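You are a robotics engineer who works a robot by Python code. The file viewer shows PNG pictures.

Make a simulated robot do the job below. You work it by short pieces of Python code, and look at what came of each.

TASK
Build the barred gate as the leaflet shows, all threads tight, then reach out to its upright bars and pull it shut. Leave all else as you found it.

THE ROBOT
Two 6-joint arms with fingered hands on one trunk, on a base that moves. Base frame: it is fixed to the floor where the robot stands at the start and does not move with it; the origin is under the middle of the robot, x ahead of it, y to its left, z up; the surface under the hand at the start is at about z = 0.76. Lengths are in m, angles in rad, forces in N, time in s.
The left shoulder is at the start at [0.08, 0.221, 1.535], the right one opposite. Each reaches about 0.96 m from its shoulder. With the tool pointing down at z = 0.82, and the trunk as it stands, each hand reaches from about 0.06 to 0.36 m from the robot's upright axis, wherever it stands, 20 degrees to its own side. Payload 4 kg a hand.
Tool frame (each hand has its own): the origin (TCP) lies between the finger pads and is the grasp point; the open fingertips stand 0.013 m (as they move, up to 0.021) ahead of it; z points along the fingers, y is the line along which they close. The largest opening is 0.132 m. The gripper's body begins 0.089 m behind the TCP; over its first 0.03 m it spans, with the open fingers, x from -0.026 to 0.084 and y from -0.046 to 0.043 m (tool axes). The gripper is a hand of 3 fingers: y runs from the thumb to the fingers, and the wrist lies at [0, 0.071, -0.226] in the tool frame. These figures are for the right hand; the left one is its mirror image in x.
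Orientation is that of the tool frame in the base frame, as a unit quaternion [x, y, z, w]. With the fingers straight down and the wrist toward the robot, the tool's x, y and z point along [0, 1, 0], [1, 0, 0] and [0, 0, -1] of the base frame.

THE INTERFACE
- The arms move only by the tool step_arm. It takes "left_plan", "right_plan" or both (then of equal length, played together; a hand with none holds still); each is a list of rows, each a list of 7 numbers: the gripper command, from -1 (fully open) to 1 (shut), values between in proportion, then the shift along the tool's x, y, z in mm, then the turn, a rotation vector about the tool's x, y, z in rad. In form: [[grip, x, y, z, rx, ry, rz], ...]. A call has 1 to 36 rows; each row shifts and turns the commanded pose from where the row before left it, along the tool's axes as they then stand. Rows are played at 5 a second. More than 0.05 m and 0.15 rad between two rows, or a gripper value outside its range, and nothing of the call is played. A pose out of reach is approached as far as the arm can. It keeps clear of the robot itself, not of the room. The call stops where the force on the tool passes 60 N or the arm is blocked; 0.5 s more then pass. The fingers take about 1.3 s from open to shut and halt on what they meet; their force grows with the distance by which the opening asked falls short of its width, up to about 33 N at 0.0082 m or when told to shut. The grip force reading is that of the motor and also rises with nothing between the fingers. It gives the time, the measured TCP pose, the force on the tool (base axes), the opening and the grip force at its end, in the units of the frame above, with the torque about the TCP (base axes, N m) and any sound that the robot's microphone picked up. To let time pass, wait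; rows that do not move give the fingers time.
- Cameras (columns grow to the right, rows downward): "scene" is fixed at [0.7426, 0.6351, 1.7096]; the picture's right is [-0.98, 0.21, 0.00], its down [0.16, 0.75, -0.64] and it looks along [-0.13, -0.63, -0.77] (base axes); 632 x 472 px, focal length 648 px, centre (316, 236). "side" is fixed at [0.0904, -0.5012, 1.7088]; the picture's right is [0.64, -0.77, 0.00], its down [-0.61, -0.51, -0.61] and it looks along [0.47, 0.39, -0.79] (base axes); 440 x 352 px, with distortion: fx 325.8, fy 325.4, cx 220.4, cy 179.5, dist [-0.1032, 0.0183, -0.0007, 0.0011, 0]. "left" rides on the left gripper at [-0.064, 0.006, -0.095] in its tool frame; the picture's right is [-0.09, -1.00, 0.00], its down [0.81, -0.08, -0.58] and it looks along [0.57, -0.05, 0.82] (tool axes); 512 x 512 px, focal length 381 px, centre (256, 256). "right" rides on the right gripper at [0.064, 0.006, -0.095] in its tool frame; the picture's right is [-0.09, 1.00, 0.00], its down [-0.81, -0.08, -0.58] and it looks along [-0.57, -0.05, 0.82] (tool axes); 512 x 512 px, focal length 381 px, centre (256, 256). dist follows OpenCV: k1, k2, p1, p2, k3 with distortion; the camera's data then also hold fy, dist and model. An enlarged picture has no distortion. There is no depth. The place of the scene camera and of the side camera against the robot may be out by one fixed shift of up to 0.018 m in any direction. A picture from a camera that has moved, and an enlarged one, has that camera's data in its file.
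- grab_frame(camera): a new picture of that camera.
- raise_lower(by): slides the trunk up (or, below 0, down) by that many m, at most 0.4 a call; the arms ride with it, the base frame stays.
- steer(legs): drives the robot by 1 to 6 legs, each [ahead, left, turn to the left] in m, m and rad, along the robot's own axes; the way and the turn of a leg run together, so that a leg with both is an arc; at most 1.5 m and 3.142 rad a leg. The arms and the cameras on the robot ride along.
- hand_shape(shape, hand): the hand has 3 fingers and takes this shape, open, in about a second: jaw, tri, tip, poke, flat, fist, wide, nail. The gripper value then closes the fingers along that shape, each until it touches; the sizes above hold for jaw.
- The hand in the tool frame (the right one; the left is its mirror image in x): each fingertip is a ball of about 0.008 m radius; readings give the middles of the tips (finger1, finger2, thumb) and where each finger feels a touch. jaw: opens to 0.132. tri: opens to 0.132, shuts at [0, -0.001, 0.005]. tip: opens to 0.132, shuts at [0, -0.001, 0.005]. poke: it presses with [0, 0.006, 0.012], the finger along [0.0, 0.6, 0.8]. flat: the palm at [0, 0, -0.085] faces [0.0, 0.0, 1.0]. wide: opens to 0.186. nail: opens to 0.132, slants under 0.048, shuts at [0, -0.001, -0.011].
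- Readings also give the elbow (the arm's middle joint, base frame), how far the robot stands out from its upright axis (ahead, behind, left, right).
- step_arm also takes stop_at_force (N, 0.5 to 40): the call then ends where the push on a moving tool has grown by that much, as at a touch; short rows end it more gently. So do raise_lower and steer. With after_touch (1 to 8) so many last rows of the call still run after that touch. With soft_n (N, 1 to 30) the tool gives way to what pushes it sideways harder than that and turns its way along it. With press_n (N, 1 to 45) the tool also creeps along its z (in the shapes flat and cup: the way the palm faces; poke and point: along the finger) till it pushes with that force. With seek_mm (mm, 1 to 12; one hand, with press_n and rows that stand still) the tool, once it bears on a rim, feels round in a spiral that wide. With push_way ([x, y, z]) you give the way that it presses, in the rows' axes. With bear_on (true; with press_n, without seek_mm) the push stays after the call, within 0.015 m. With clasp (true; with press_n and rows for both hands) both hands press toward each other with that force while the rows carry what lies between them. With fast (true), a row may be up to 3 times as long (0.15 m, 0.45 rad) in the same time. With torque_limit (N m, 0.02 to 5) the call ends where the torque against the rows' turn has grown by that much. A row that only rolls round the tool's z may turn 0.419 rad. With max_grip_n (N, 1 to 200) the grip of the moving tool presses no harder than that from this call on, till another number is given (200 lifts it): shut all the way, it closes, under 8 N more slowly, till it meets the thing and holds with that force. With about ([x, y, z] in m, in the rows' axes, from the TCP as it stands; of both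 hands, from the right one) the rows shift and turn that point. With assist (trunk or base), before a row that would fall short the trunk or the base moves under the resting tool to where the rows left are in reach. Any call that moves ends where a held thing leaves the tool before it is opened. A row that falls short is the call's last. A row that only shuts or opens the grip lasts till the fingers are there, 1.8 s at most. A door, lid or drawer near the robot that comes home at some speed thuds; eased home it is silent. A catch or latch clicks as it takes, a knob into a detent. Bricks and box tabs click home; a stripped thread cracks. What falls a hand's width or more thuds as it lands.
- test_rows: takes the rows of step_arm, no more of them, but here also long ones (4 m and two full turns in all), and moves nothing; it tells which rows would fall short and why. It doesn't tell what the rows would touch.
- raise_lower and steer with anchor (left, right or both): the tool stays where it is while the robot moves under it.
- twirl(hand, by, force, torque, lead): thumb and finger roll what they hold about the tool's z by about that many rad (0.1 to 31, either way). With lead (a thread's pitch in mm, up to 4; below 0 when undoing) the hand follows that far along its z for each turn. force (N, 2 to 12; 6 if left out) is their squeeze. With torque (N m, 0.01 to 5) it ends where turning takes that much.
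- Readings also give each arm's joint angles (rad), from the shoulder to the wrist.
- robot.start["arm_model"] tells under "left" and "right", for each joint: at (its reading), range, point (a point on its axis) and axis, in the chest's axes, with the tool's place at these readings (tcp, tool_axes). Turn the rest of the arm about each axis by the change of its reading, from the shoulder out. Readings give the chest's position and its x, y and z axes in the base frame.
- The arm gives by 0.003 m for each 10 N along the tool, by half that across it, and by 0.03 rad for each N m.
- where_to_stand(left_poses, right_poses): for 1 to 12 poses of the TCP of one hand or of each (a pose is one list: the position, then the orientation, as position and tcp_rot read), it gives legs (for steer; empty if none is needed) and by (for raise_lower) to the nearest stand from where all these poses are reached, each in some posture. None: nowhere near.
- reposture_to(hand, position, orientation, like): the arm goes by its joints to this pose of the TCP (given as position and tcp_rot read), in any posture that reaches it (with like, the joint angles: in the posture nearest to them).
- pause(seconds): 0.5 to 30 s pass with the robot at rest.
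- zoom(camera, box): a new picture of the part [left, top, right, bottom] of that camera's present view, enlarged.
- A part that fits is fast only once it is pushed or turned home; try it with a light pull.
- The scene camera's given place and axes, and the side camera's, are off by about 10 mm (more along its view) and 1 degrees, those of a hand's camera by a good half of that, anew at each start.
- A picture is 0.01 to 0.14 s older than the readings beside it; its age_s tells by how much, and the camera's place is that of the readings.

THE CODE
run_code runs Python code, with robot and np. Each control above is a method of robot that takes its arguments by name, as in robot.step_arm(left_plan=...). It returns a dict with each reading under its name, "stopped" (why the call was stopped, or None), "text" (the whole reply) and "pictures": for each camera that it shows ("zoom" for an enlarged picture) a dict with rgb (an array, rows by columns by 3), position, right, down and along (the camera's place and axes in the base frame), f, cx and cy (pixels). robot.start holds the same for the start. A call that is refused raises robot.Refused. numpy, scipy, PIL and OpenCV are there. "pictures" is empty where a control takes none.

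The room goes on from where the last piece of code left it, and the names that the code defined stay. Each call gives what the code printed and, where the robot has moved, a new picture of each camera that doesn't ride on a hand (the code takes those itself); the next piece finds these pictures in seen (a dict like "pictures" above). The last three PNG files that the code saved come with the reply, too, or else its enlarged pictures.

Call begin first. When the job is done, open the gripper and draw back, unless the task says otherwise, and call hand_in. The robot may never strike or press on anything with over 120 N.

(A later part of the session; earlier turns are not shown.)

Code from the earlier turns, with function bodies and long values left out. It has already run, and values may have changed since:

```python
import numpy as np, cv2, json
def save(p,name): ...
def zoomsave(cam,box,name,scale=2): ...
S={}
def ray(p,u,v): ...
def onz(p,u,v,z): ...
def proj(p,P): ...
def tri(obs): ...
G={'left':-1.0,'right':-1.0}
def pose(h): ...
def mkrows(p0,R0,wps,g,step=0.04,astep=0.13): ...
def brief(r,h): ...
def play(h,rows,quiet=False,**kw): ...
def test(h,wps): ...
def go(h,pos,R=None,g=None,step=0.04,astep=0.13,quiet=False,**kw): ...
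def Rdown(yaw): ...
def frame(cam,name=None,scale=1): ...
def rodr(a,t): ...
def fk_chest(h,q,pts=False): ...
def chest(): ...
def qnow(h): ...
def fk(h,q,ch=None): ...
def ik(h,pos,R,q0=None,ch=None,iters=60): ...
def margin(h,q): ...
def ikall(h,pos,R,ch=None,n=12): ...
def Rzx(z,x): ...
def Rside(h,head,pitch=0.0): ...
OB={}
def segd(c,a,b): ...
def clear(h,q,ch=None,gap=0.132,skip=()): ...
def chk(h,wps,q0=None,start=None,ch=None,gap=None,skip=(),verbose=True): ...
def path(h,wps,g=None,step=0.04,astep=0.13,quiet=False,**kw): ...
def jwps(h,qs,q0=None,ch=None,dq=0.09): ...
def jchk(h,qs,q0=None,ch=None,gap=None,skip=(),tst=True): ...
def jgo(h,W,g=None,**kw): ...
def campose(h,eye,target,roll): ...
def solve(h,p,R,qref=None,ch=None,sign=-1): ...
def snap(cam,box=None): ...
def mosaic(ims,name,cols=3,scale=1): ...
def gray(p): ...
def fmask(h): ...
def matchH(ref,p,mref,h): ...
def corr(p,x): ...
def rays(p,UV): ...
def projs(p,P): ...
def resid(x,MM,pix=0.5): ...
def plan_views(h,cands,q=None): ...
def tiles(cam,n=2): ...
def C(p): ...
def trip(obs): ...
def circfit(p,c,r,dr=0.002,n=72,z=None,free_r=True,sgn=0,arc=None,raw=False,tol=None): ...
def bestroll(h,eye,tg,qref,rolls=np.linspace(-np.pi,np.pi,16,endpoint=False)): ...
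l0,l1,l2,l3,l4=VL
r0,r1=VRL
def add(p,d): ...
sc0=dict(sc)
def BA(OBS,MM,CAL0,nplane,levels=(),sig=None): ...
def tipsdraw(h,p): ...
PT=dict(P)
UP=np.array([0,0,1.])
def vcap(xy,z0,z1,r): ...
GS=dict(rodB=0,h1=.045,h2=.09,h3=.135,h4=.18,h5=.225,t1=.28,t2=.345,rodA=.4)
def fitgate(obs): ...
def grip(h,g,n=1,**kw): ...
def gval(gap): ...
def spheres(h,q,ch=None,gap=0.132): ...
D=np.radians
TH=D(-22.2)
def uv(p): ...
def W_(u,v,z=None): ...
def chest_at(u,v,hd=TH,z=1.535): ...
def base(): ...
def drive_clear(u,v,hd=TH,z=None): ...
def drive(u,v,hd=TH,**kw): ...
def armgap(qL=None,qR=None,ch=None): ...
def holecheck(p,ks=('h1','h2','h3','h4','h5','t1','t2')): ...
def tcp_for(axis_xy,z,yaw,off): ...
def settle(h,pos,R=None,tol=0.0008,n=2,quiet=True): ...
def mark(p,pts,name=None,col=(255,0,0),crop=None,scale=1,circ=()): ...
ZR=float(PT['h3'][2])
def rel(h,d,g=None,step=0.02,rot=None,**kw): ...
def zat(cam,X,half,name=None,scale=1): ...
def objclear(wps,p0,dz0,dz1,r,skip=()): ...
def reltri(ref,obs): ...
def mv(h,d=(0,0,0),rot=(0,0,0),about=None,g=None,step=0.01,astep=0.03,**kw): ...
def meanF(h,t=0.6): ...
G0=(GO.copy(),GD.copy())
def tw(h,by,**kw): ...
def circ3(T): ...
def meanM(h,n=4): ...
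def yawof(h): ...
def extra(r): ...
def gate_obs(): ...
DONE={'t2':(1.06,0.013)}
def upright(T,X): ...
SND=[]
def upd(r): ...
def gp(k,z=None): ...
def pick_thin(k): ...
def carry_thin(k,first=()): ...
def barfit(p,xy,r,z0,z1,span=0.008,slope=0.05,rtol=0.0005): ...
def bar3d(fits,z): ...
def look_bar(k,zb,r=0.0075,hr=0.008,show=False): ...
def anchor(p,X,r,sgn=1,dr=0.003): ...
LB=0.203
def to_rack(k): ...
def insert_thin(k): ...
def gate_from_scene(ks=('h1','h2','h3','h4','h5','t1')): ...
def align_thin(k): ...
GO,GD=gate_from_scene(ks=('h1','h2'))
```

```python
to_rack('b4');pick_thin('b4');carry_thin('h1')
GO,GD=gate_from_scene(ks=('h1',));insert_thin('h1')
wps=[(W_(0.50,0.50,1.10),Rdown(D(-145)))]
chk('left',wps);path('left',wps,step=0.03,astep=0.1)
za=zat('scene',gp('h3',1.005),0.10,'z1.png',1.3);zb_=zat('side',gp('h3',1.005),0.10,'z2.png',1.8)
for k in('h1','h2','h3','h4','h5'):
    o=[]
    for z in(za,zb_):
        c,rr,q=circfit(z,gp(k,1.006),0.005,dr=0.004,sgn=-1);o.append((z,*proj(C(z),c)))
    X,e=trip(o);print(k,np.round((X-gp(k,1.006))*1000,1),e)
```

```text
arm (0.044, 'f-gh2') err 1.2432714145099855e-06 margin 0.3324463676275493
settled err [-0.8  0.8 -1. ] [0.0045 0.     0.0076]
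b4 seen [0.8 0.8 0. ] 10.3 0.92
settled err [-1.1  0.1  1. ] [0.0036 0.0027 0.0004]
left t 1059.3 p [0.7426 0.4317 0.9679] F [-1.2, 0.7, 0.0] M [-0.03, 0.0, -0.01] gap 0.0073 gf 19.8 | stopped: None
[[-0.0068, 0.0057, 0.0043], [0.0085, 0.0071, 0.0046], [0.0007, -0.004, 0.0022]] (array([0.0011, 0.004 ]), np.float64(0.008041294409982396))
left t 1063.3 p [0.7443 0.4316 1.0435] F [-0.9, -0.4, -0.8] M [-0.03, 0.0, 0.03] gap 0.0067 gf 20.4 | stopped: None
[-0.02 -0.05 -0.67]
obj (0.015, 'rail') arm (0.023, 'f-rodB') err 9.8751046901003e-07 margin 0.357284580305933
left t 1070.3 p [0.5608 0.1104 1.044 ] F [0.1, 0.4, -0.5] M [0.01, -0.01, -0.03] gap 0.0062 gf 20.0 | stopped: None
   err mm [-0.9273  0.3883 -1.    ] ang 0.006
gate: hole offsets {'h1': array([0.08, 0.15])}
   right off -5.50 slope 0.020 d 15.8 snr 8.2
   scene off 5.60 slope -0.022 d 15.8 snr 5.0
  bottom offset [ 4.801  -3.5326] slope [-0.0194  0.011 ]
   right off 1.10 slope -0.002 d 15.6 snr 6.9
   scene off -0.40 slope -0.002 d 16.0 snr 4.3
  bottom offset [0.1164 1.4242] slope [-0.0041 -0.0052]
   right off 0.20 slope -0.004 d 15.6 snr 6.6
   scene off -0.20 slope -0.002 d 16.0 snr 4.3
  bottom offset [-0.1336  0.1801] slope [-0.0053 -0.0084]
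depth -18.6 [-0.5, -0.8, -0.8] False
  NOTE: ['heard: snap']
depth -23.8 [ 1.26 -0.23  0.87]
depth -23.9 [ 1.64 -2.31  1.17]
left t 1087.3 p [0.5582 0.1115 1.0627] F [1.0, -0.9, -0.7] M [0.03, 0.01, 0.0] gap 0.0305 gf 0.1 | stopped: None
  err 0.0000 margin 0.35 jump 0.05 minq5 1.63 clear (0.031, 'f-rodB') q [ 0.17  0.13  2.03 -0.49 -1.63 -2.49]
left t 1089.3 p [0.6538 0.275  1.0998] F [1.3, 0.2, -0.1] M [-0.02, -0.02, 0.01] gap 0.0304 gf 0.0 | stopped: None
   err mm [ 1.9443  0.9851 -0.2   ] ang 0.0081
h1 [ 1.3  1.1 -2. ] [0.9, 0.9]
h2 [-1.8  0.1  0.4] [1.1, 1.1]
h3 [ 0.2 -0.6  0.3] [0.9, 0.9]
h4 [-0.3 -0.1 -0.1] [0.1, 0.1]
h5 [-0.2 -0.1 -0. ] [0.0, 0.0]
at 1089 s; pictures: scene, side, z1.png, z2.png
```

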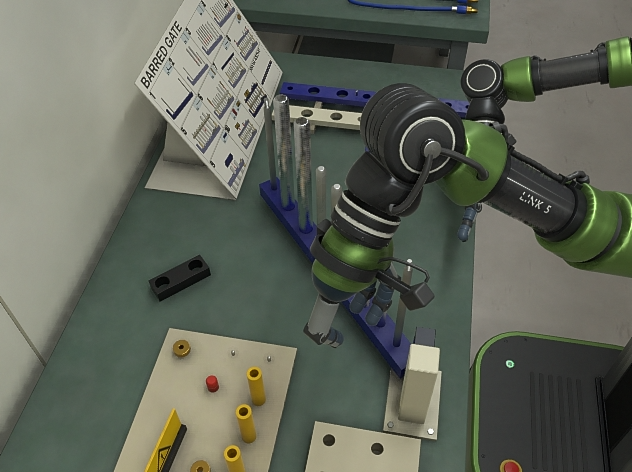

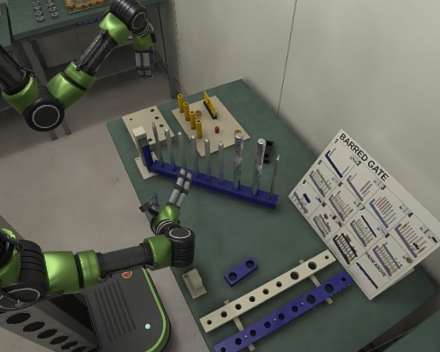

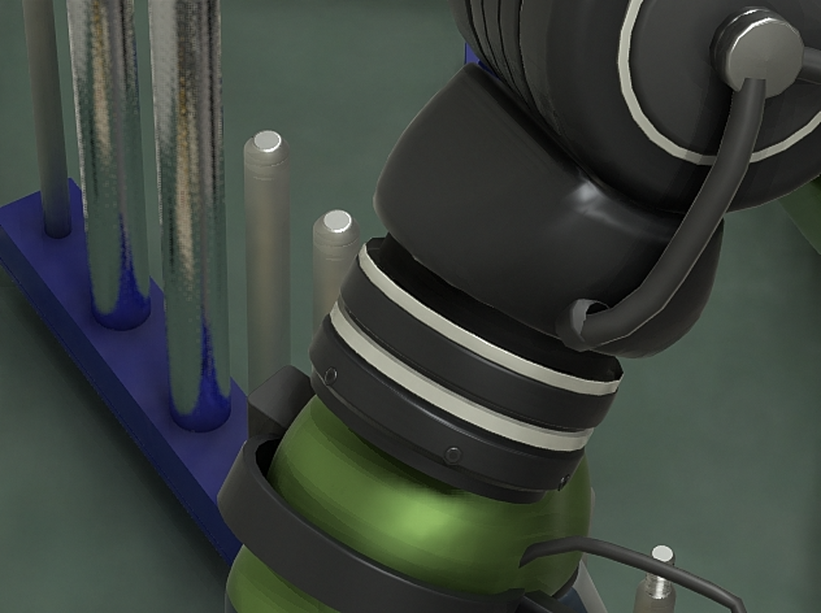

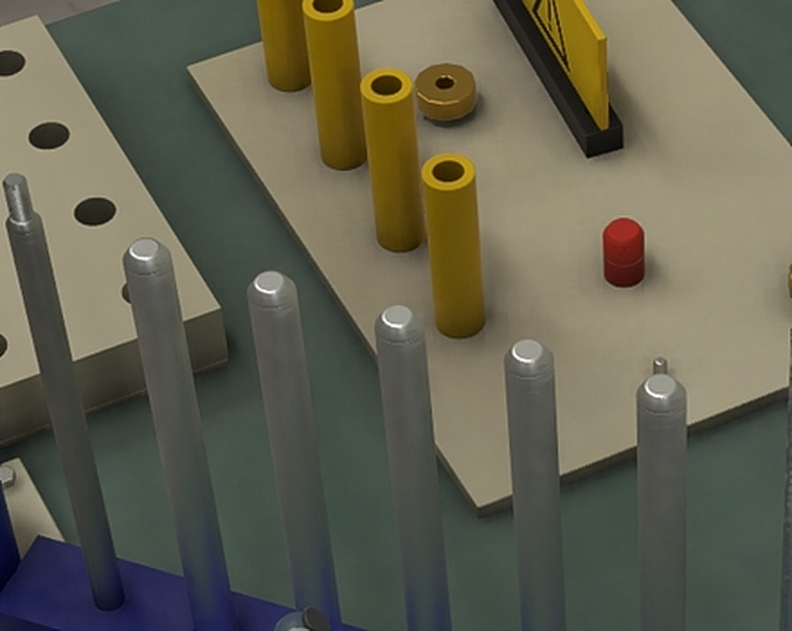

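```python
cs=[onz(C(l3),u_,v_,PT['blk1'][2]) for u_,v_ in((654,192),(789,267),(755,313),(619,236))];print(cs,[round(np.linalg.norm(cs[i]-cs[(i+1)%4])*1000,1) for i in range(4)])
cs=[onz(C(r1),u_,v_,PT['bb1'][2]) for u_,v_ in((388,677),(556,675),(554,728),(388,731))];print(cs,[round(np.linalg.norm(cs[i]-cs[(i+1)%4])*1000,1) for i in range(4)])
cs=[onz(C(r1),u_,v_,PT['u1'][2]) for u_,v_ in((6,298),(819,445),(803,509),(3,376))];print(cs,[round(np.linalg.norm(cs[i]-cs[(i+1)%4])*1000,1) for i in range(4)])
BK=(PT['blk1']+PT['blk2'])/2;d=PT['blk2']-PT['blk1'];BKH=np.arctan2(d[1],d[0]);print(BK,uv(BK),np.degrees(BKH))
OB['blk']=(PT['blk1']-[0,0,.012],PT['blk2']-[0,0,.012],0.022)
def scan(h,pos,Rs,stands,gap=0.04,skip=()):
    for (u_,v_,hd,z) in stands:
        ch=chest_at(u_,v_,TH+D(hd),z)
        for nm,R in Rs:
            q=solve(h,pos,R,ch=ch)
            print((u_,v_,hd,z),nm,None if q is None else (np.round(q,2),'m%.2f'%margin(h,q),clear(h,q,ch,gap,skip)))
print('sl1');scan('left',np.r_[PT['sl1'][:2],0.843],[(y,Rdown(D(y))) for y in(-150,-165)],[(0,.15,0,1.5),(0,.15,0,1.45),(0,.15,0,1.4)],skip=('sl1',))
print('rodB');scan('left',gp('rodB',1.125),[(y,Rdown(D(y))) for y in(-160,)],[(0,.15,0,1.585),(0,.15,0,1.535),(0,.15,0,1.48)])
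print('blk');scan('left',BK-[0,0,0.007],[(y,Rdown(BKH+D(y))) for y in(90,180,-90)],[(0.12,.15,0,1.35),(0.16,.2,0,1.4),(0.16,.2,0,1.3),(0.2,.25,0,1.4)],gap=0.06,skip=('blk','table'))
```

```text
[array([ 0.927 , -0.0753,  0.7833]), array([ 0.8335, -0.114 ,  0.7833]), array([ 0.8187, -0.0828,  0.7833]), array([ 0.9124, -0.042 ,  0.7833])] [np.float64(101.2), np.float64(34.5), np.float64(102.3), np.float64(36.4)]
[array([ 0.4704, -0.3319,  0.7827]), array([ 0.3723, -0.3076,  0.7827]), array([ 0.3802, -0.2729,  0.7827]), array([ 0.4788, -0.2975,  0.7827])] [np.float64(101.1), np.float64(35.6), np.float64(101.7), np.float64(35.4)]
[array([ 0.6026, -0.5793,  0.787 ]), array([ 0.1949, -0.4133,  0.787 ]), array([ 0.2086, -0.3772,  0.787 ]), array([ 0.6171, -0.5433,  0.787 ])] [np.float64(440.2), np.float64(38.7), np.float64(441.0), np.float64(38.8)]
[ 0.8737 -0.079   0.7833] [0.8388 0.257 ] 23.064828157175523
sl1
(0, 0.15, 0, 1.5) -150 (array([ 0.06,  0.44,  0.91, -0.63, -0.96, -2.02]), 'm0.88', (0.015, 'th-sl2'))
(0, 0.15, 0, 1.5) -165 (array([ 0.09,  0.4 ,  0.98, -0.48, -0.83, -2.35]), 'm0.65', (0.025, 'th-sl2'))
(0, 0.15, 0, 1.45) -150 (array([ 0.06,  0.4 ,  1.13, -0.57, -1.1 , -2.14]), 'm0.86', (0.01, 'fore-rodB'))
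(0, 0.15, 0, 1.45) -165 (array([ 0.09,  0.36,  1.19, -0.43, -0.98, -2.44]), 'm0.56', (0.017, 'fore-rodB'))
(0, 0.15, 0, 1.4) -150 (array([ 0.06,  0.39,  1.29, -0.54, -1.23, -2.23]), 'm0.78', (-0.008, 'fore-rodB'))
(0, 0.15, 0, 1.4) -165 (array([ 0.09,  0.35,  1.35, -0.39, -1.11, -2.51]), 'm0.49', (0.002, 'fore-rodB'))
rodB
(0, 0.15, 0, 1.585) -160 (array([-0.23, -0.08,  2.19, -0.56, -1.65, -2.35]), 'm0.36', (0.089, 'th-rodB'))
(0, 0.15, 0, 1.535) -160 (array([-0.23, -0.01,  2.28, -0.57, -1.78, -2.44]), 'm0.22', (0.089, 'th-rodB'))
(0, 0.15, 0, 1.48) -160 (array([-0.23,  0.09,  2.35, -0.6 , -1.94, -2.55]), 'm0.07', (0.089, 'th-rodB'))
blk
(0.12, 0.15, 0, 1.35) 90 (array([-0.11,  0.64,  0.83,  0.51, -0.96,  2.28]), 'm0.72', (-0.028, 'upper-rodB'))
(0.12, 0.15, 0, 1.35) 180 (array([-0.27,  0.74,  0.66, -0.67, -1.11, -1.86]), 'm0.62', (-0.021, 'elbow-gh3'))
(0.12, 0.15, 0, 1.35) -90 None
(0.16, 0.2, 0, 1.4) 90 (array([-0.2 ,  0.55,  0.83,  0.49, -0.84,  2.33]), 'm0.67', (0.008, 'upper-rodB'))
(0.16, 0.2, 0, 1.4) 180 (array([-0.37,  0.71,  0.55, -0.73, -1.07, -1.68]), 'm0.51', (0.017, 'elbow-gh3'))
(0.16, 0.2, 0, 1.4) -90 None
(0.16, 0.2, 0, 1.3) 90 (array([-0.2 ,  0.51,  1.2 ,  0.4 , -1.13,  2.5 ]), 'm0.50', (-0.05, 'upper-rodB'))
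(0.16, 0.2, 0, 1.3) 180 (array([-0.37,  0.6 ,  1.04, -0.64, -1.37, -1.94]), 'm0.63', (-0.059, 'upper-gh1'))
(0.16, 0.2, 0, 1.3) -90 None
(0.2, 0.25, 0, 1.4) 90 (array([-0.31,  0.45,  1.  ,  0.4 , -0.85,  2.5 ]), 'm0.50', (0.009, 'upper-rodB'))
(0.2, 0.25, 0, 1.4) 180 (array([-0.48,  0.62,  0.72, -0.72, -1.2 , -1.65]), 'm0.69', (0.022, 'elbow-gh3'))
(0.2, 0.25, 0, 1.4) -90 None
at 1089 s; pictures: none, as the robot has not moved
```

```python
p=snap('side',[0,200,190,352]);save(p,'z1.png')
z=snap('scene',[430,300,632,451]);save(z,'z2.png')
sc0c=C(sc0)
print('table edge',[uv(onz(C(r1),u_,v_,0.759)) for u_,v_ in((880,178),(655,1020))],[uv(onz(C(l1),u_,v_,0.759)) for u_,v_ in((112,575),(718,1020))])
print('col foot',trip([(sc0,573,321),(r1,838,717)]),trip([(sc0,573,321),(r1,820,550)]))
print('leg foot',uv(onz(C(l0),72,603,0.0)),uv(onz(C(l0),92,626,0.0)))
print('wall',[uv(onz(C(l2),u_,v_,0.759)) for u_,v_ in((310,86),(1020,182))])
```

```text
table edge [array([ 0.3281, -0.4637]), array([0.3261, 0.1285])] [array([0.3248, 0.7349]), array([0.3278, 0.1851])]
col foot (array([ 0.0527, -0.0155,  0.4654]), [7.5, 7.5]) (array([-0.0582, -0.1271,  0.2533]), [0.2, 0.2])
leg foot [0.368  0.7172] [0.3666 0.6748]
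wall [array([1.0038, 0.738 ]), array([1.0065, 0.1543])]
at 1089 s; pictures: z1.png, z2.png
```

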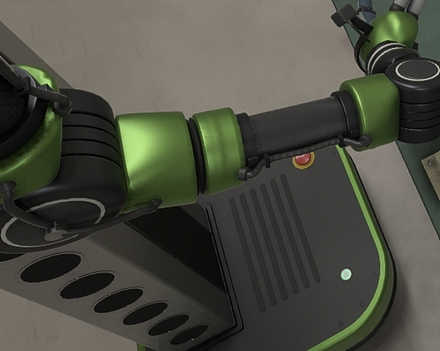

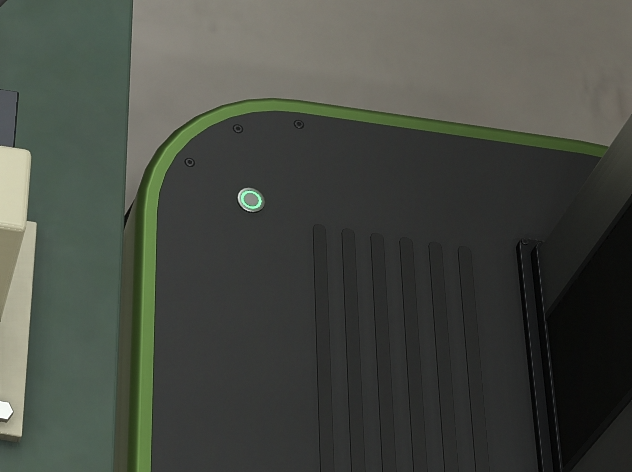

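```python
YS=D(-160);OFFS=0.003
def pick_round(h,k,ztcp,yaw,rtop,sgn,gap,off,fmax=15,lift=0.04,look=0.055,zt=None):
    X=PT[k];tp=tcp_for(X,ztcp,yaw,off)
    go(h,tp+[0,0,look],Rdown(yaw),g=gval(gap),step=0.02,quiet=True)
    settle(h,tp+[0,0,look],Rdown(yaw));upd(robot.pause(seconds=0.5))
    z=zat(h,X,0.025);c,rr,q=circfit(z,X,rtop,dr=0.003,sgn=sgn);print(k,'seen',np.round((c-X)*1000,1),round(rr*2000,1),round(q,2))
    assert np.linalg.norm(c-X)<0.004 and q>0.5
    tp[:2]+=0.7*(c-X)[:2]
    r=go(h,tp,Rdown(yaw),step=0.008,stop_at_force=4,quiet=True);assert not r['stopped'],r['stopped']
    settle(h,tp,Rdown(yaw))
    grip(h,1,n=4,max_grip_n=fmax);print(S[h+'_touch'],circ3(S[h+'_touch']) if len(S[h+'_touch'])==3 else '')
    r=rel(h,[0,0,lift],step=0.005,stop_at_force=10,quiet=True);assert not r['stopped'],r['stopped']
    print(meanF(h));OB.pop(k,None)
    return z
tp=tcp_for(PT['sl1'],0.843,YS,OFFS)
wps=[(tp+[0,0,0.2],Rdown(YS)),(tp+[0,0,0.055],None),(tp,None)]
chk('left',wps,gap=0.036,skip=('sl1',));print(test('left',wps)['text'].split('\n')[0])
```

```text
err 0.0000 margin 0.41 jump 0.07 minq5 1.31 clear (0.124, 'elbow-rodB') q [ 0.07  0.39  1.47 -0.42 -1.31 -2.49]
  err 0.0000 margin 0.53 jump 0.07 minq5 0.92 clear (0.044, 'th-sl2') q [ 0.07  0.41  1.03 -0.52 -0.92 -2.27]
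  err 0.0000 margin 0.69 jump 0.12 minq5 0.74 clear (0.022, 'th-sl2') q [ 0.07  0.49  0.73 -0.63 -0.74 -2.11]
every row is in reach
at 1089 s; pictures: scene, side
```

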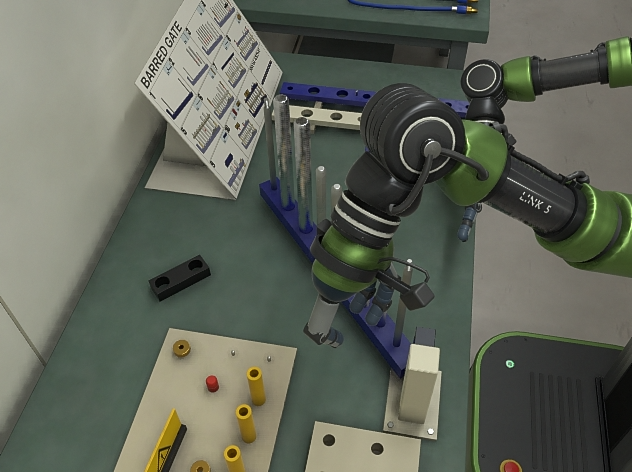

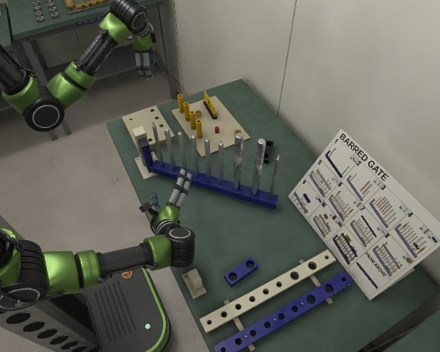

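```python
path('left',wps[:1],g=gval(0.036),step=0.03,astep=0.1)
pick_round('left','sl1',0.843,YS,0.0062,1,0.036,OFFS)
LS=0.843-(PT['sl1'][2]-0.085)
p0=pose('left')[0]
wps=[(np.r_[p0[:2],1.12],None),(tcp_for(gp('rodB'),1.12,YS,OFFS),Rdown(YS))]
o=chk('left',wps);print(LS,objclear(wps,p0,0,LS,0.01))
path('left',wps,step=0.02,astep=0.08);upd(robot.pause(seconds=0.6))
a=zat('left',gp('rodB',1.035),0.05,'z1.png',1.4);b=zat('scene',gp('rodB',1.045),0.04,'z2.png',1.3);c_=zat('side',gp('rodB',1.045),0.04,'z3.png',1.8)
```

```text
left t 1091.0 p [0.7714 0.1815 1.0414] F [-0.6, -0.4, 0.5] M [0.0, -0.03, 0.01] gap 0.0359 gf 0.2 | stopped: None
   err mm [-0.7129  0.6947 -1.6   ] ang 0.0069
settled err [-0.4 -0.8 -0.1] [ 0.0016 -0.0011 -0.0037]
sl1 seen [0.1 0.7 0. ] 13.2 0.99
settled err [-0.2 -0.9  0.1] [ 0.0056  0.001  -0.0037]
left t 1100.2 p [0.7717 0.1804 0.8429] F [-0.1, -1.1, -0.2] M [-0.01, 0.01, -0.01] gap 0.0135 gf 14.9 | stopped: None
[[-0.0068, 0.0076, 0.0051], [0.0092, 0.0105, 0.0054], [0.0012, -0.0086, 0.0026]] (array([0.0025, 0.0021]), np.float64(0.010771554594922723))
[ 0.11 -0.09 -0.34]
  err 0.0000 margin 0.42 jump 0.08 minq5 0.95 clear (0.051, 'th-sl2') q [ 0.07  0.45  1.62 -0.41 -1.5  -2.58]
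  err 0.0000 margin 0.24 jump 0.07 minq5 1.52 clear (0.081, 'f-rodB') q [-0.23 -0.01  2.26 -0.57 -1.77 -2.44]
0.07518215749760804 (0.008, 'rodB')
left t 1108.2 p [0.5465 0.1537 1.1191] F [-0.7, -0.3, -0.9] M [-0.02, -0.03, 0.01] gap 0.0132 gf 14.9 | stopped: None
   err mm [ 0.2809  1.4464 -0.9   ] ang 0.0075
at 1109 s; pictures: scene, side, z1.png, z2.png, z3.png
```

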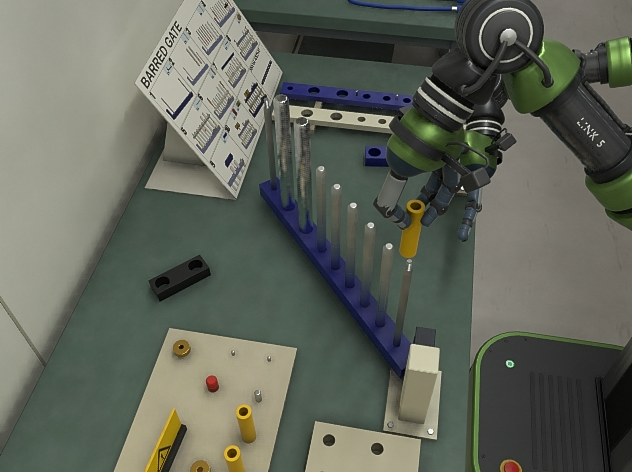

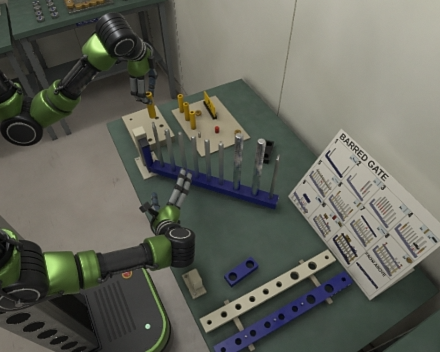

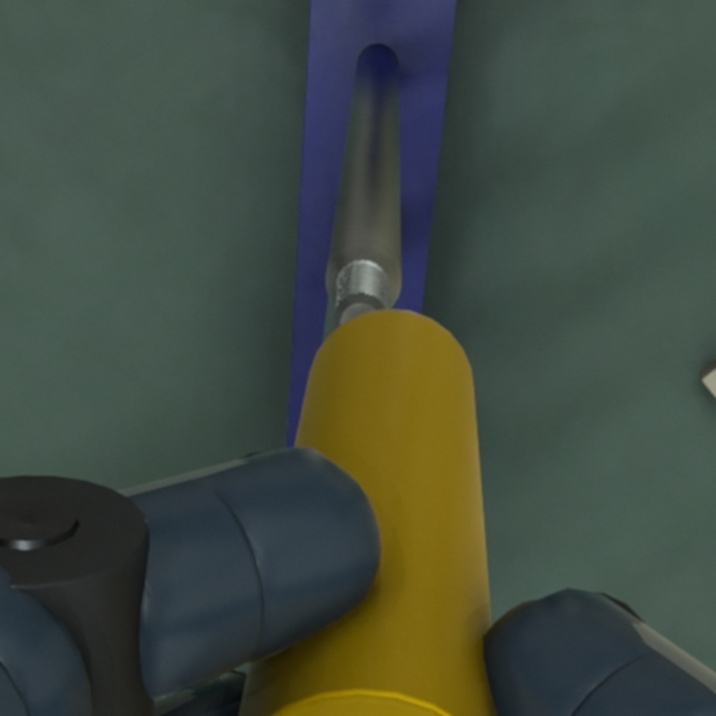

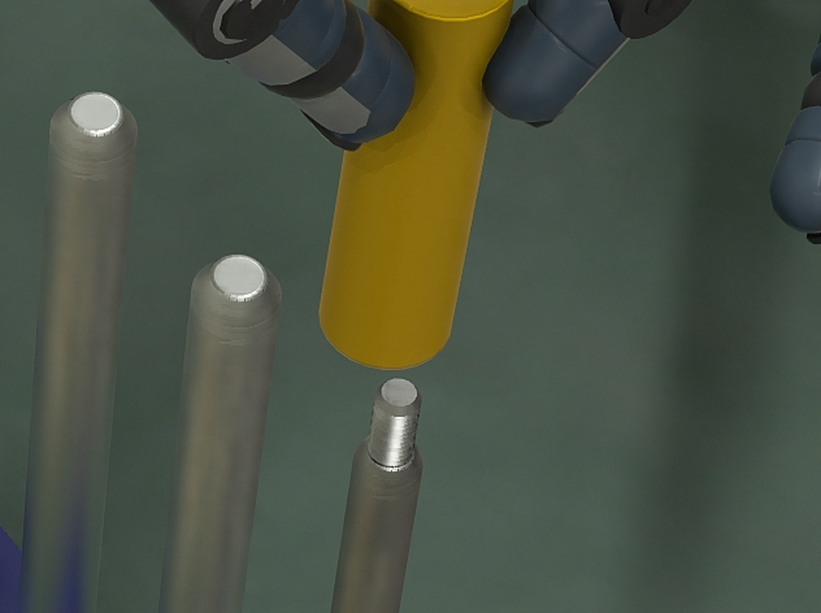

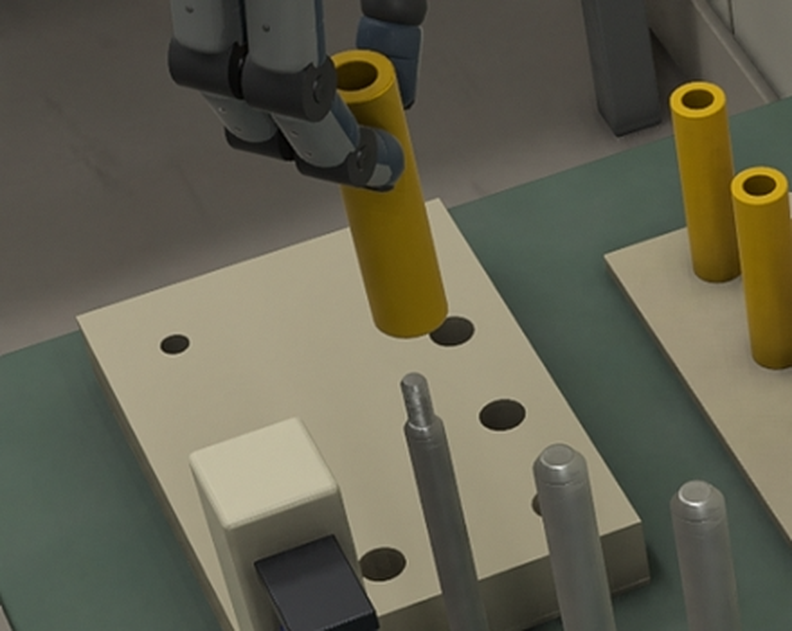

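```python
RT=gp('rodB',1.022)
X,e=reltri(RT,[(a,np.array([394,378])/1.4,np.array([362,322])/1.4),(b,np.array([385,316])/1.3,np.array([398.5,391])/1.3),(c_,np.array([410,313])/1.8,np.array([415,381])/1.8)]);print((X-RT)*1000,e)
def look_sleeve(h,k,zb,cams=None,r=0.011,zrod=(0.95,0.998)):
    fits=[]
    for cam in cams or (h,'scene','side'):
        z=zat(cam,gp(k,1.03),0.075)
        f=barfit(z,gp(k),r,zb+0.002,zb+(0.03 if cam==h else 0.05),span=0.01,slope=0.08,rtol=0.0007);g=barfit(z,gp(k),0.006,*zrod,span=0.004,slope=0.004)
        f['off']-=g['off'];fits.append(f)
        print('  ',cam,'off %.2f slope %.3f d %.1f snr %.1f | rod %.2f d %.1f snr %.1f'%(f['off']*1000,f['slope'],f['r']*2000,f['snr'],g['off']*1000,g['r']*2000,g['snr']))
    o,s_=bar3d(fits,zb);print('  bottom offset',o*1000,'slope',s_,'res',[round(float(f['n']@o-f['off']-f['slope']*(zb-f['z0']))*1000,2) for f in fits]);return o,s_
o,s_=look_sleeve('left','rodB',X[2])
pp,R=pose('left');T=pp+R.apply([*circ3(S['left_touch'])[0],0.004]);print('grip centre',(T-RT)*1000,'TCP above bottom',pp[2]-X[2])
```

```text
[ 4.5347  1.5331 22.4042] [0.7, 0.7, 0.1]
   left off 4.40 slope -0.026 d 22.4 snr 7.9 | rod 0.30 d 12.4 snr 3.2
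   scene off 4.00 slope -0.016 d 22.0 snr 8.5 | rod -0.30 d 12.0 snr 11.6
   side off -3.50 slope 0.014 d 21.4 snr 9.7 | rod 0.30 d 11.8 snr 16.7
  bottom offset [4.5885 0.4626] slope [-0.0234 -0.011 ] res [0.0, -0.01, -0.01]
grip centre [ 2.6446 -0.9195 93.1115] TCP above bottom 0.07469578425450574
at 1109 s; pictures: 812_zoom.png, 814_zoom.png, 816_zoom.png
```

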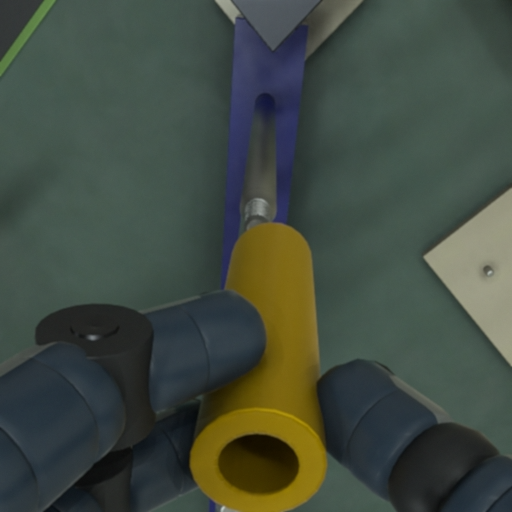

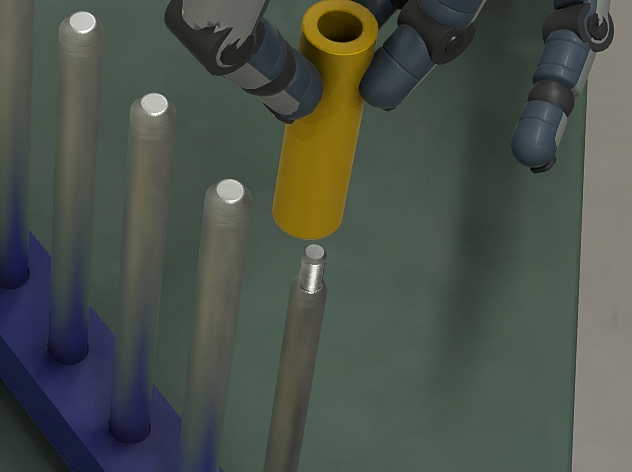

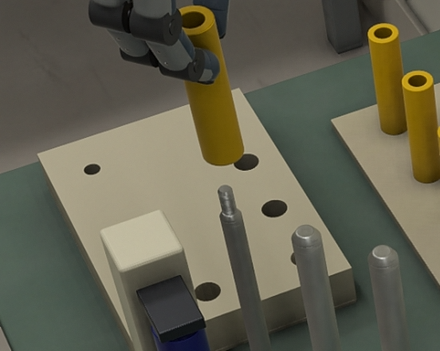

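```python
def align_sleeve(h,k,cams=None,zrod=(0.95,0.998)):
    for i in range(6):
        zb=pose(h)[0][2]-LS
        o,s_=look_sleeve(h,k,zb,cams,zrod=zrod)
        if zb<1.036 and np.linalg.norm(o)<0.001 and np.linalg.norm(s_)<0.015:return True
        X=gp(k,zb)+np.r_[o,0];rv=np.cross(np.r_[s_,1],UP) if np.linalg.norm(s_)>0.008 else np.zeros(3)
        d=gp(k,1.031)-X
        if zb<1.036:d[2]=0
        mv(h,d,rv,about=X,step=0.006,quiet=True);upd(robot.pause(seconds=0.5))
    return False
assert align_sleeve('left','rodB')
r=mv('left',[0,0,-0.04],step=0.003,stop_at_force=4);print(meanF('left'))
if not r['stopped']:
    r=mv('left',[0,0,0.947-pose('left')[0][2]],step=0.005,stop_at_force=5);print(meanF('left'))
zat('right',gp('rodB',0.9),0.12,'z1.png',1.4);zat('side',gp('rodB',0.95),0.14,'z2.png',1.8);
```

```text
left off 4.40 slope -0.024 d 22.4 snr 8.0 | rod 0.30 d 12.4 snr 3.2
   scene off 4.00 slope -0.016 d 22.2 snr 8.6 | rod -0.30 d 12.0 snr 11.4
   side off -3.50 slope 0.014 d 21.4 snr 9.6 | rod 0.30 d 11.8 snr 16.4
  bottom offset [4.586  0.4581] slope [-0.0221 -0.0088] res [0.0, -0.01, -0.01]
   left off -0.00 slope 0.000 d 22.2 snr 7.6 | rod 0.30 d 12.2 snr 3.3
   scene off 0.70 slope -0.008 d 22.0 snr 8.2 | rod -0.30 d 12.0 snr 9.1
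   side off -0.90 slope 0.016 d 21.8 snr 9.7 | rod 0.30 d 11.8 snr 17.9
  bottom offset [ 0.3872 -1.0192] slope [-0.0054  0.0157] res [-0.01, 0.05, 0.04]
   left off 0.70 slope -0.002 d 22.6 snr 6.9 | rod -0.30 d 12.4 snr 3.3
   scene off 0.60 slope 0.008 d 22.0 snr 8.9 | rod -0.30 d 12.0 snr 11.4
   side off -0.70 slope 0.000 d 21.8 snr 10.9 | rod 0.30 d 11.8 snr 17.4
  bottom offset [ 0.7357 -0.0156] slope [ 0.0011 -0.0056] res [-0.02, 0.1, 0.08]
left t 1114.5 p [0.5446 0.1524 1.0651] F [0.6, 0.1, -0.2] M [0.0, 0.01, -0.02] gap 0.0137 gf 15.1 | stopped: None
[-0.05 -0.04 -0.34]
left t 1120.5 p [0.5433 0.153  0.947 ] F [-0.7, 0.2, -0.4] M [-0.01, -0.03, 0.0] gap 0.0136 gf 10.4 | stopped: None
[-0.85 -0.2  -0.19]
at 1121 s; pictures: scene, side, z1.png, z2.png
```

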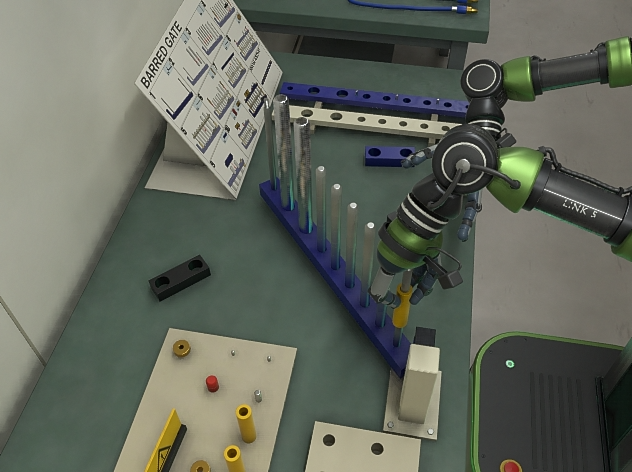

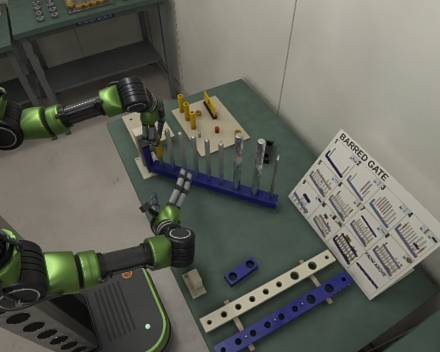

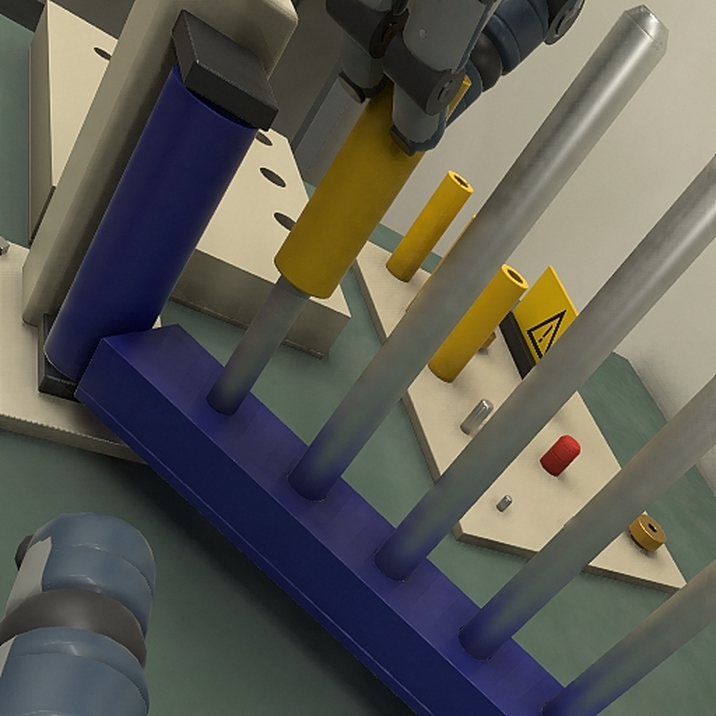

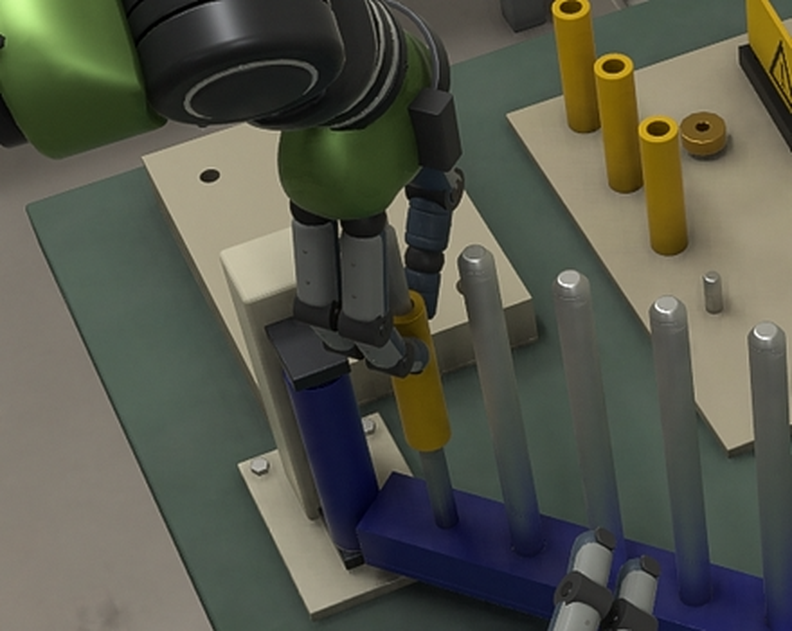

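```python
r=mv('left',[0,0,-0.005],step=0.002,stop_at_force=3)
grip('left',gval(0.03),n=3)
r=mv('left',[0,0,0.12],step=0.012,stop_at_force=6)
zat('right',gp('rodB',0.87),0.08,'z1.png',1.4);
```

```text
left t 1122.1 p [0.5441 0.1532 0.9433] F [-1.8, -0.1, 0.4] M [0.0, -0.02, -0.02] gap 0.0136 gf 10.4 | stopped: None
left t 1123.6 p [0.5442 0.1534 0.9433] F [0.0, 0.6, -0.5] M [0.0, 0.0, 0.01] gap 0.0304 gf 0.1 | stopped: None
left t 1128.9 p [0.5453 0.154  1.0617] F [0.1, 0.6, 0.5] M [-0.03, 0.03, -0.01] gap 0.0303 gf 0.1 | stopped: None
at 1129 s; pictures: scene, side, z1.png
```

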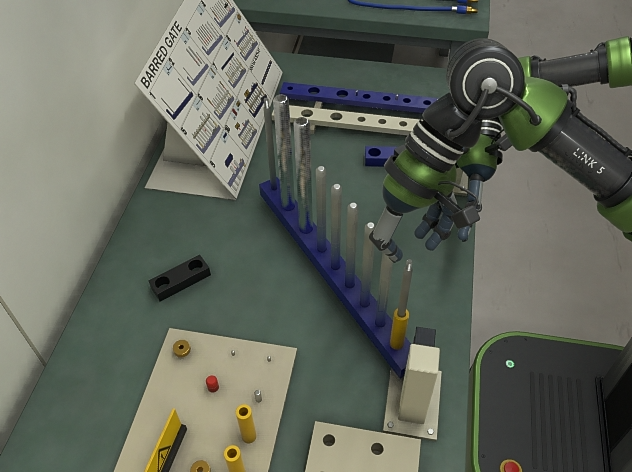

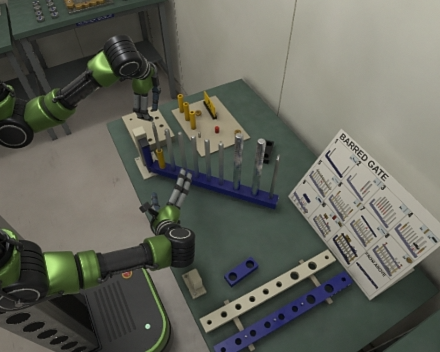

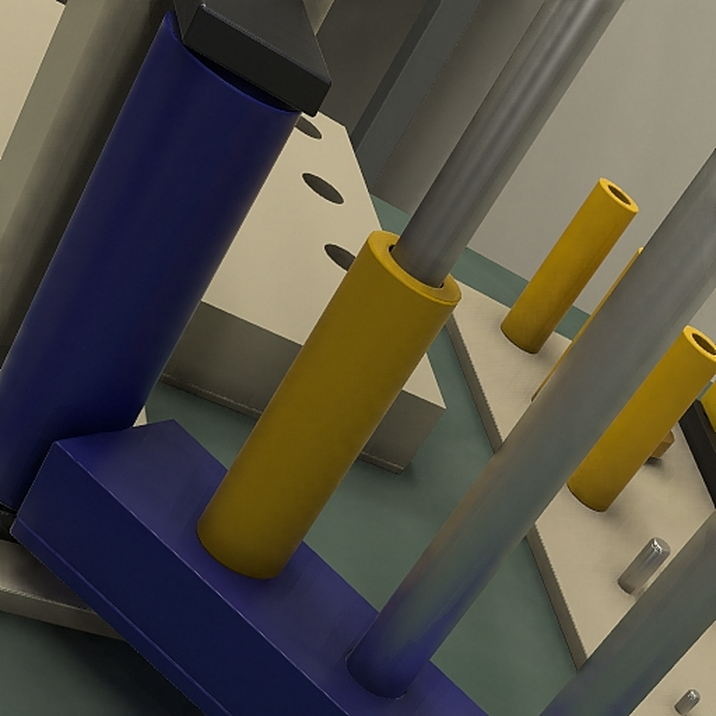

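```python
OB['slB']=vcap(gp('rodB'),.8,.895,.011)
res=[]
BG=np.r_[BK[:2],0.7765]
for u_ in (0.12,0.16,0.2):
  for v_ in (0.1,0.2,0.3):
    for hd in (0,-20):
      for z in (1.4,1.46,1.52):
        ch=chest_at(u_,v_,TH+D(hd),z)
        for y,seed in ((90,[-0.2,0.55,0.83,0.49,-0.84,2.33]),(180,[-0.37,0.71,0.55,-0.73,-1.07,-1.68])):
            q,e=ik('left',BG,Rdown(BKH+D(y)),np.array(seed),ch)
            if e<1e-3 and q[2]>0.35: res.append((clear('left',q,ch,0.06,('blk','table')),(u_,v_,hd,z),y,np.round(q,2)))
res.sort(key=lambda r:-r[0][0])
for r in res[:14]:print(r)
```

```text
((0.099, 'elbow-gh2'), (0.2, 0.3, 0, 1.46), 90, array([-0.4 ,  0.67,  0.43,  0.53, -0.5 ,  2.37]))
((0.096, 'elbow-gh2'), (0.2, 0.3, -20, 1.52), 90, array([-0.03,  0.4 ,  0.69,  0.55, -0.51,  2.33]))
((0.081, 'elbow-gh2'), (0.12, 0.3, -20, 1.46), 90, array([ 0.03,  0.62,  0.51,  0.56, -0.57,  2.29]))
((0.075, 'elbow-gh2'), (0.16, 0.2, -20, 1.52), 90, array([ 0.2 ,  0.47,  0.58,  0.75, -0.59,  1.98]))
((0.065, 'elbow-gh3'), (0.16, 0.3, -20, 1.46), 180, array([-0.17,  0.66,  0.44, -0.79, -1.06, -1.44]))
((0.063, 'elbow-rodB'), (0.16, 0.3, 0, 1.4), 90, array([-0.37,  0.71,  0.56,  0.43, -0.66,  2.47]))
((0.056, 'elbow-gh3'), (0.2, 0.3, 0, 1.4), 180, array([-0.55,  0.79,  0.4 , -0.76, -1.14, -1.49]))
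((0.055, 'elbow-rodB'), (0.16, 0.3, -20, 1.46), 90, array([ 0.  ,  0.43,  0.85,  0.44, -0.68,  2.45]))
((0.055, 'elbow-gh2'), (0.2, 0.2, -20, 1.52), 90, array([ 0.19,  0.29,  0.87,  0.64, -0.67,  2.11]))
((0.054, 'elbow-gh3'), (0.16, 0.1, -20, 1.52), 90, array([ 0.41,  0.44,  0.62,  0.8 , -0.73,  1.78]))
((0.052, 'elbow-gh3'), (0.2, 0.2, 0, 1.46), 180, array([-0.4 ,  0.67,  0.42, -0.8 , -0.97, -1.53]))
((0.051, 'elbow-gh3'), (0.16, 0.1, 0, 1.46), 90, array([-0.02,  0.65,  0.47,  0.74, -0.72,  1.92]))
((0.05, 'elbow-gh3'), (0.2, 0.2, -20, 1.52), 180, array([-0.03,  0.4 ,  0.69, -0.8 , -0.96, -1.54]))
((0.048, 'elbow-rodB'), (0.2, 0.2, 0, 1.46), 90, array([-0.22,  0.48,  0.76,  0.55, -0.71,  2.25]))
at 1129 s; pictures: none, as the robot has not moved
```

```python
STB=(0.16,0.2,TH+D(-20));chB=chest_at(*STB,1.535)
YK=BKH+D(90)
qL,e=ik('left',np.r_[W_(0.72,0.33),1.13],Rdown(YK),np.array([0.2,0.3,1.7,0.5,-1.5,2.4]),chB);print(qL,e)
qR=np.array([0.35,-0.1,2.25,0.8,-0.9,0.6]);print(fk('right',qR)[0],uv(fk('right',qR,chB)[0]),fk('right',qR)[1][:,2])
WR,Q=jchk('right',[np.array([0.15,-0.25,1.9,1.0,-1.3,-0.5]),qR]);print(min(armgap(qR=q) for q in Q))
qv=qnow('left').copy();qv[0]=0.3;qv[1]=0.25;qv[2]=2.2;qv[4]=-1.5
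qv2=qL.copy();qv2[0]=0.3;qv2[1]=0.25;qv2[2]=2.2;qv2[4]=-1.5
up=solve('left',pose('left')[0]+[0,0,0.07],pose('left')[1])
WL,Q=jchk('left',[up,qv,qv2,qL]);print(min(armgap(qL=q,qR=qR) for q in Q))
```

```text
[ 0.3516  0.0889  2.1738  0.4756 -1.7123  2.5623] 4.163086019215086e-06
[ 0.4845 -0.4159  1.3164] [ 0.606  -0.3411] [ 0.6992 -0.7058  0.1138]
rows 19 clear (0.096, 'th-gt1', 7) min|q5| 0.9 end [ 0.4845 -0.4159  1.3164]
every row is in reach
0.184
rows 70 clear (0.051, 'th-rodB', 0) min|q5| 1.5 end [0.6192 0.2514 1.1283]
every row is in reach
0.284
at 1129 s; pictures: scene, side
```

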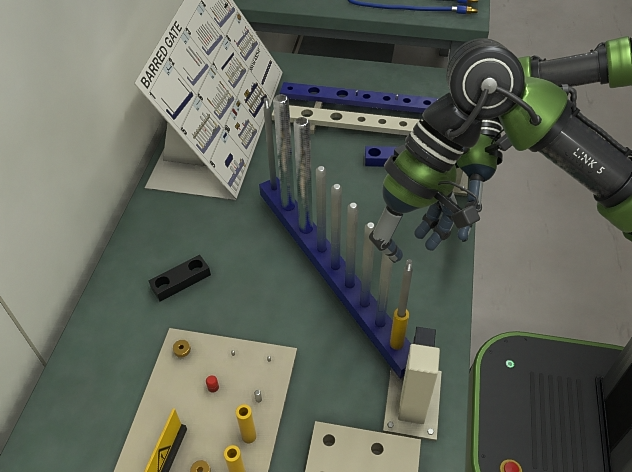

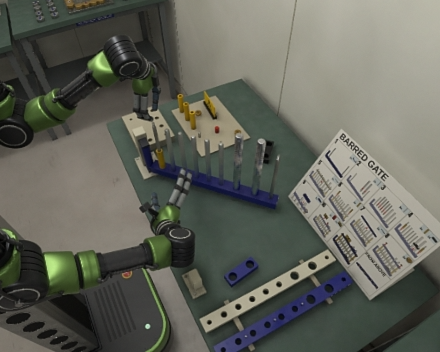

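```python
jgo('right',WR)
jgo('left',WL,g=gval(0.06))
print(qnow('left'),drive_clear(*STB))
upd(robot.hand_shape(shape='jaw',hand='left'));G['left']=-1
grip('left',gval(0.062))
if drive_clear(*STB)[0]>0.025: r=drive(*STB)
print(S['stands out'],S['chest position'])
```

```text
right t 1133.1 p [ 0.4827 -0.417   1.316 ] F [1.0, -0.6, 0.1] M [0.0, 0.03, -0.05] gap 0.1318 gf 0.0 | stopped: None
   err mm [-1.7612 -1.1138 -0.3721] ang 0.0048
left t 1148.0 p [0.6179 0.251  1.1285] F [-0.8, -0.4, 0.1] M [0.01, 0.03, 0.01] gap 0.06 gf 0.1 | stopped: None
   err mm [-1.2611 -0.4439  0.2177] ang 0.0028
[ 0.344  0.077  2.197  0.475 -1.717  2.569] (0.081, 'upper-rodB', 'left')
left t 1150.9 p [0.6177 0.2486 1.1292] F [1.1, 0.2, 0.0] M [0.03, -0.01, -0.02] gap 0.061 gf 0.0 | stopped: None
base [ 0.2226  0.1265 -0.738 ] [0.1583 0.2012] stopped None
[0.644, 0.29, 0.397, 0.44] [0.2224, 0.1262, 1.5346]
at 1154 s; pictures: scene, side
```

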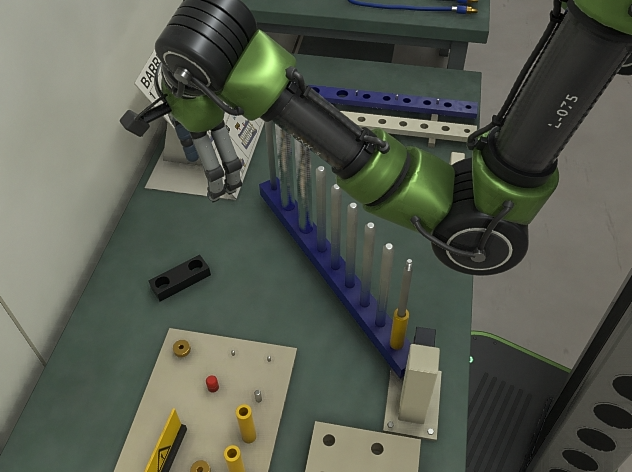

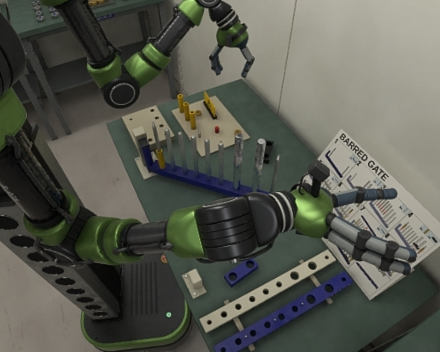

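```python
def trunk(z,**kw):
    r=upd(robot.raise_lower(by=float(z-chest()[0][2]),**kw));print('chest',S['chest position'],r['stopped']);return r
trunk(1.51)
wps=[(np.r_[BK[:2],1.0],Rdown(YK)),(BG+[0,0,0.08],None),(BG,None)]
o=chk('left',wps,skip=('blk','table'));print(test('left',wps)['text'].split('\n')[0])
if min(x[2][0] for x in o)>0.02:
    path('left',wps[:2],step=0.025,astep=0.08);upd(robot.pause(seconds=0.5))
    p=tiles('left',2)
    cs=[]
    for k in('blk1','blk2'):
        c,rr,q=circfit(p,PT[k],0.0126,dr=0.003,sgn=1);print(k,(c-PT[k])*1000,rr*2000,q);cs.append(c)
    mark(p,[],'l.png',circ=[(c,0.0126) for c in cs]);
```

```text
chest [0.2242, 0.1243, 1.5094] None
  err 0.0000 margin 0.34 jump 0.08 minq5 1.29 clear (0.054, 'upper-rodB') q [ 0.19  0.31  1.55  0.4  -1.29  2.52]
  err 0.0000 margin 0.51 jump 0.07 minq5 0.90 clear (0.059, 'elbow-rodB') q [ 0.19  0.32  1.11  0.5  -0.9   2.31]
  err 0.0000 margin 0.61 jump 0.16 minq5 0.63 clear (0.059, 'elbow-gh2') q [ 0.19  0.46  0.64  0.7  -0.63  2.04]
every row is in reach
left t 1158.7 p [ 0.8745 -0.0776  0.856 ] F [0.0, -1.1, -0.8] M [-0.03, 0.0, -0.02] gap 0.0613 gf 0.1 | stopped: None
   err mm [ 0.7985  1.381  -0.5   ] ang 0.0057
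blk1 [-0.8672  0.9258  0.    ] 26.596656898253535 0.8888888888888888
blk2 [-0.3024  1.1151  0.    ] 26.99393822124475 0.8194444444444444
at 1159 s; pictures: scene, side, l.png
```

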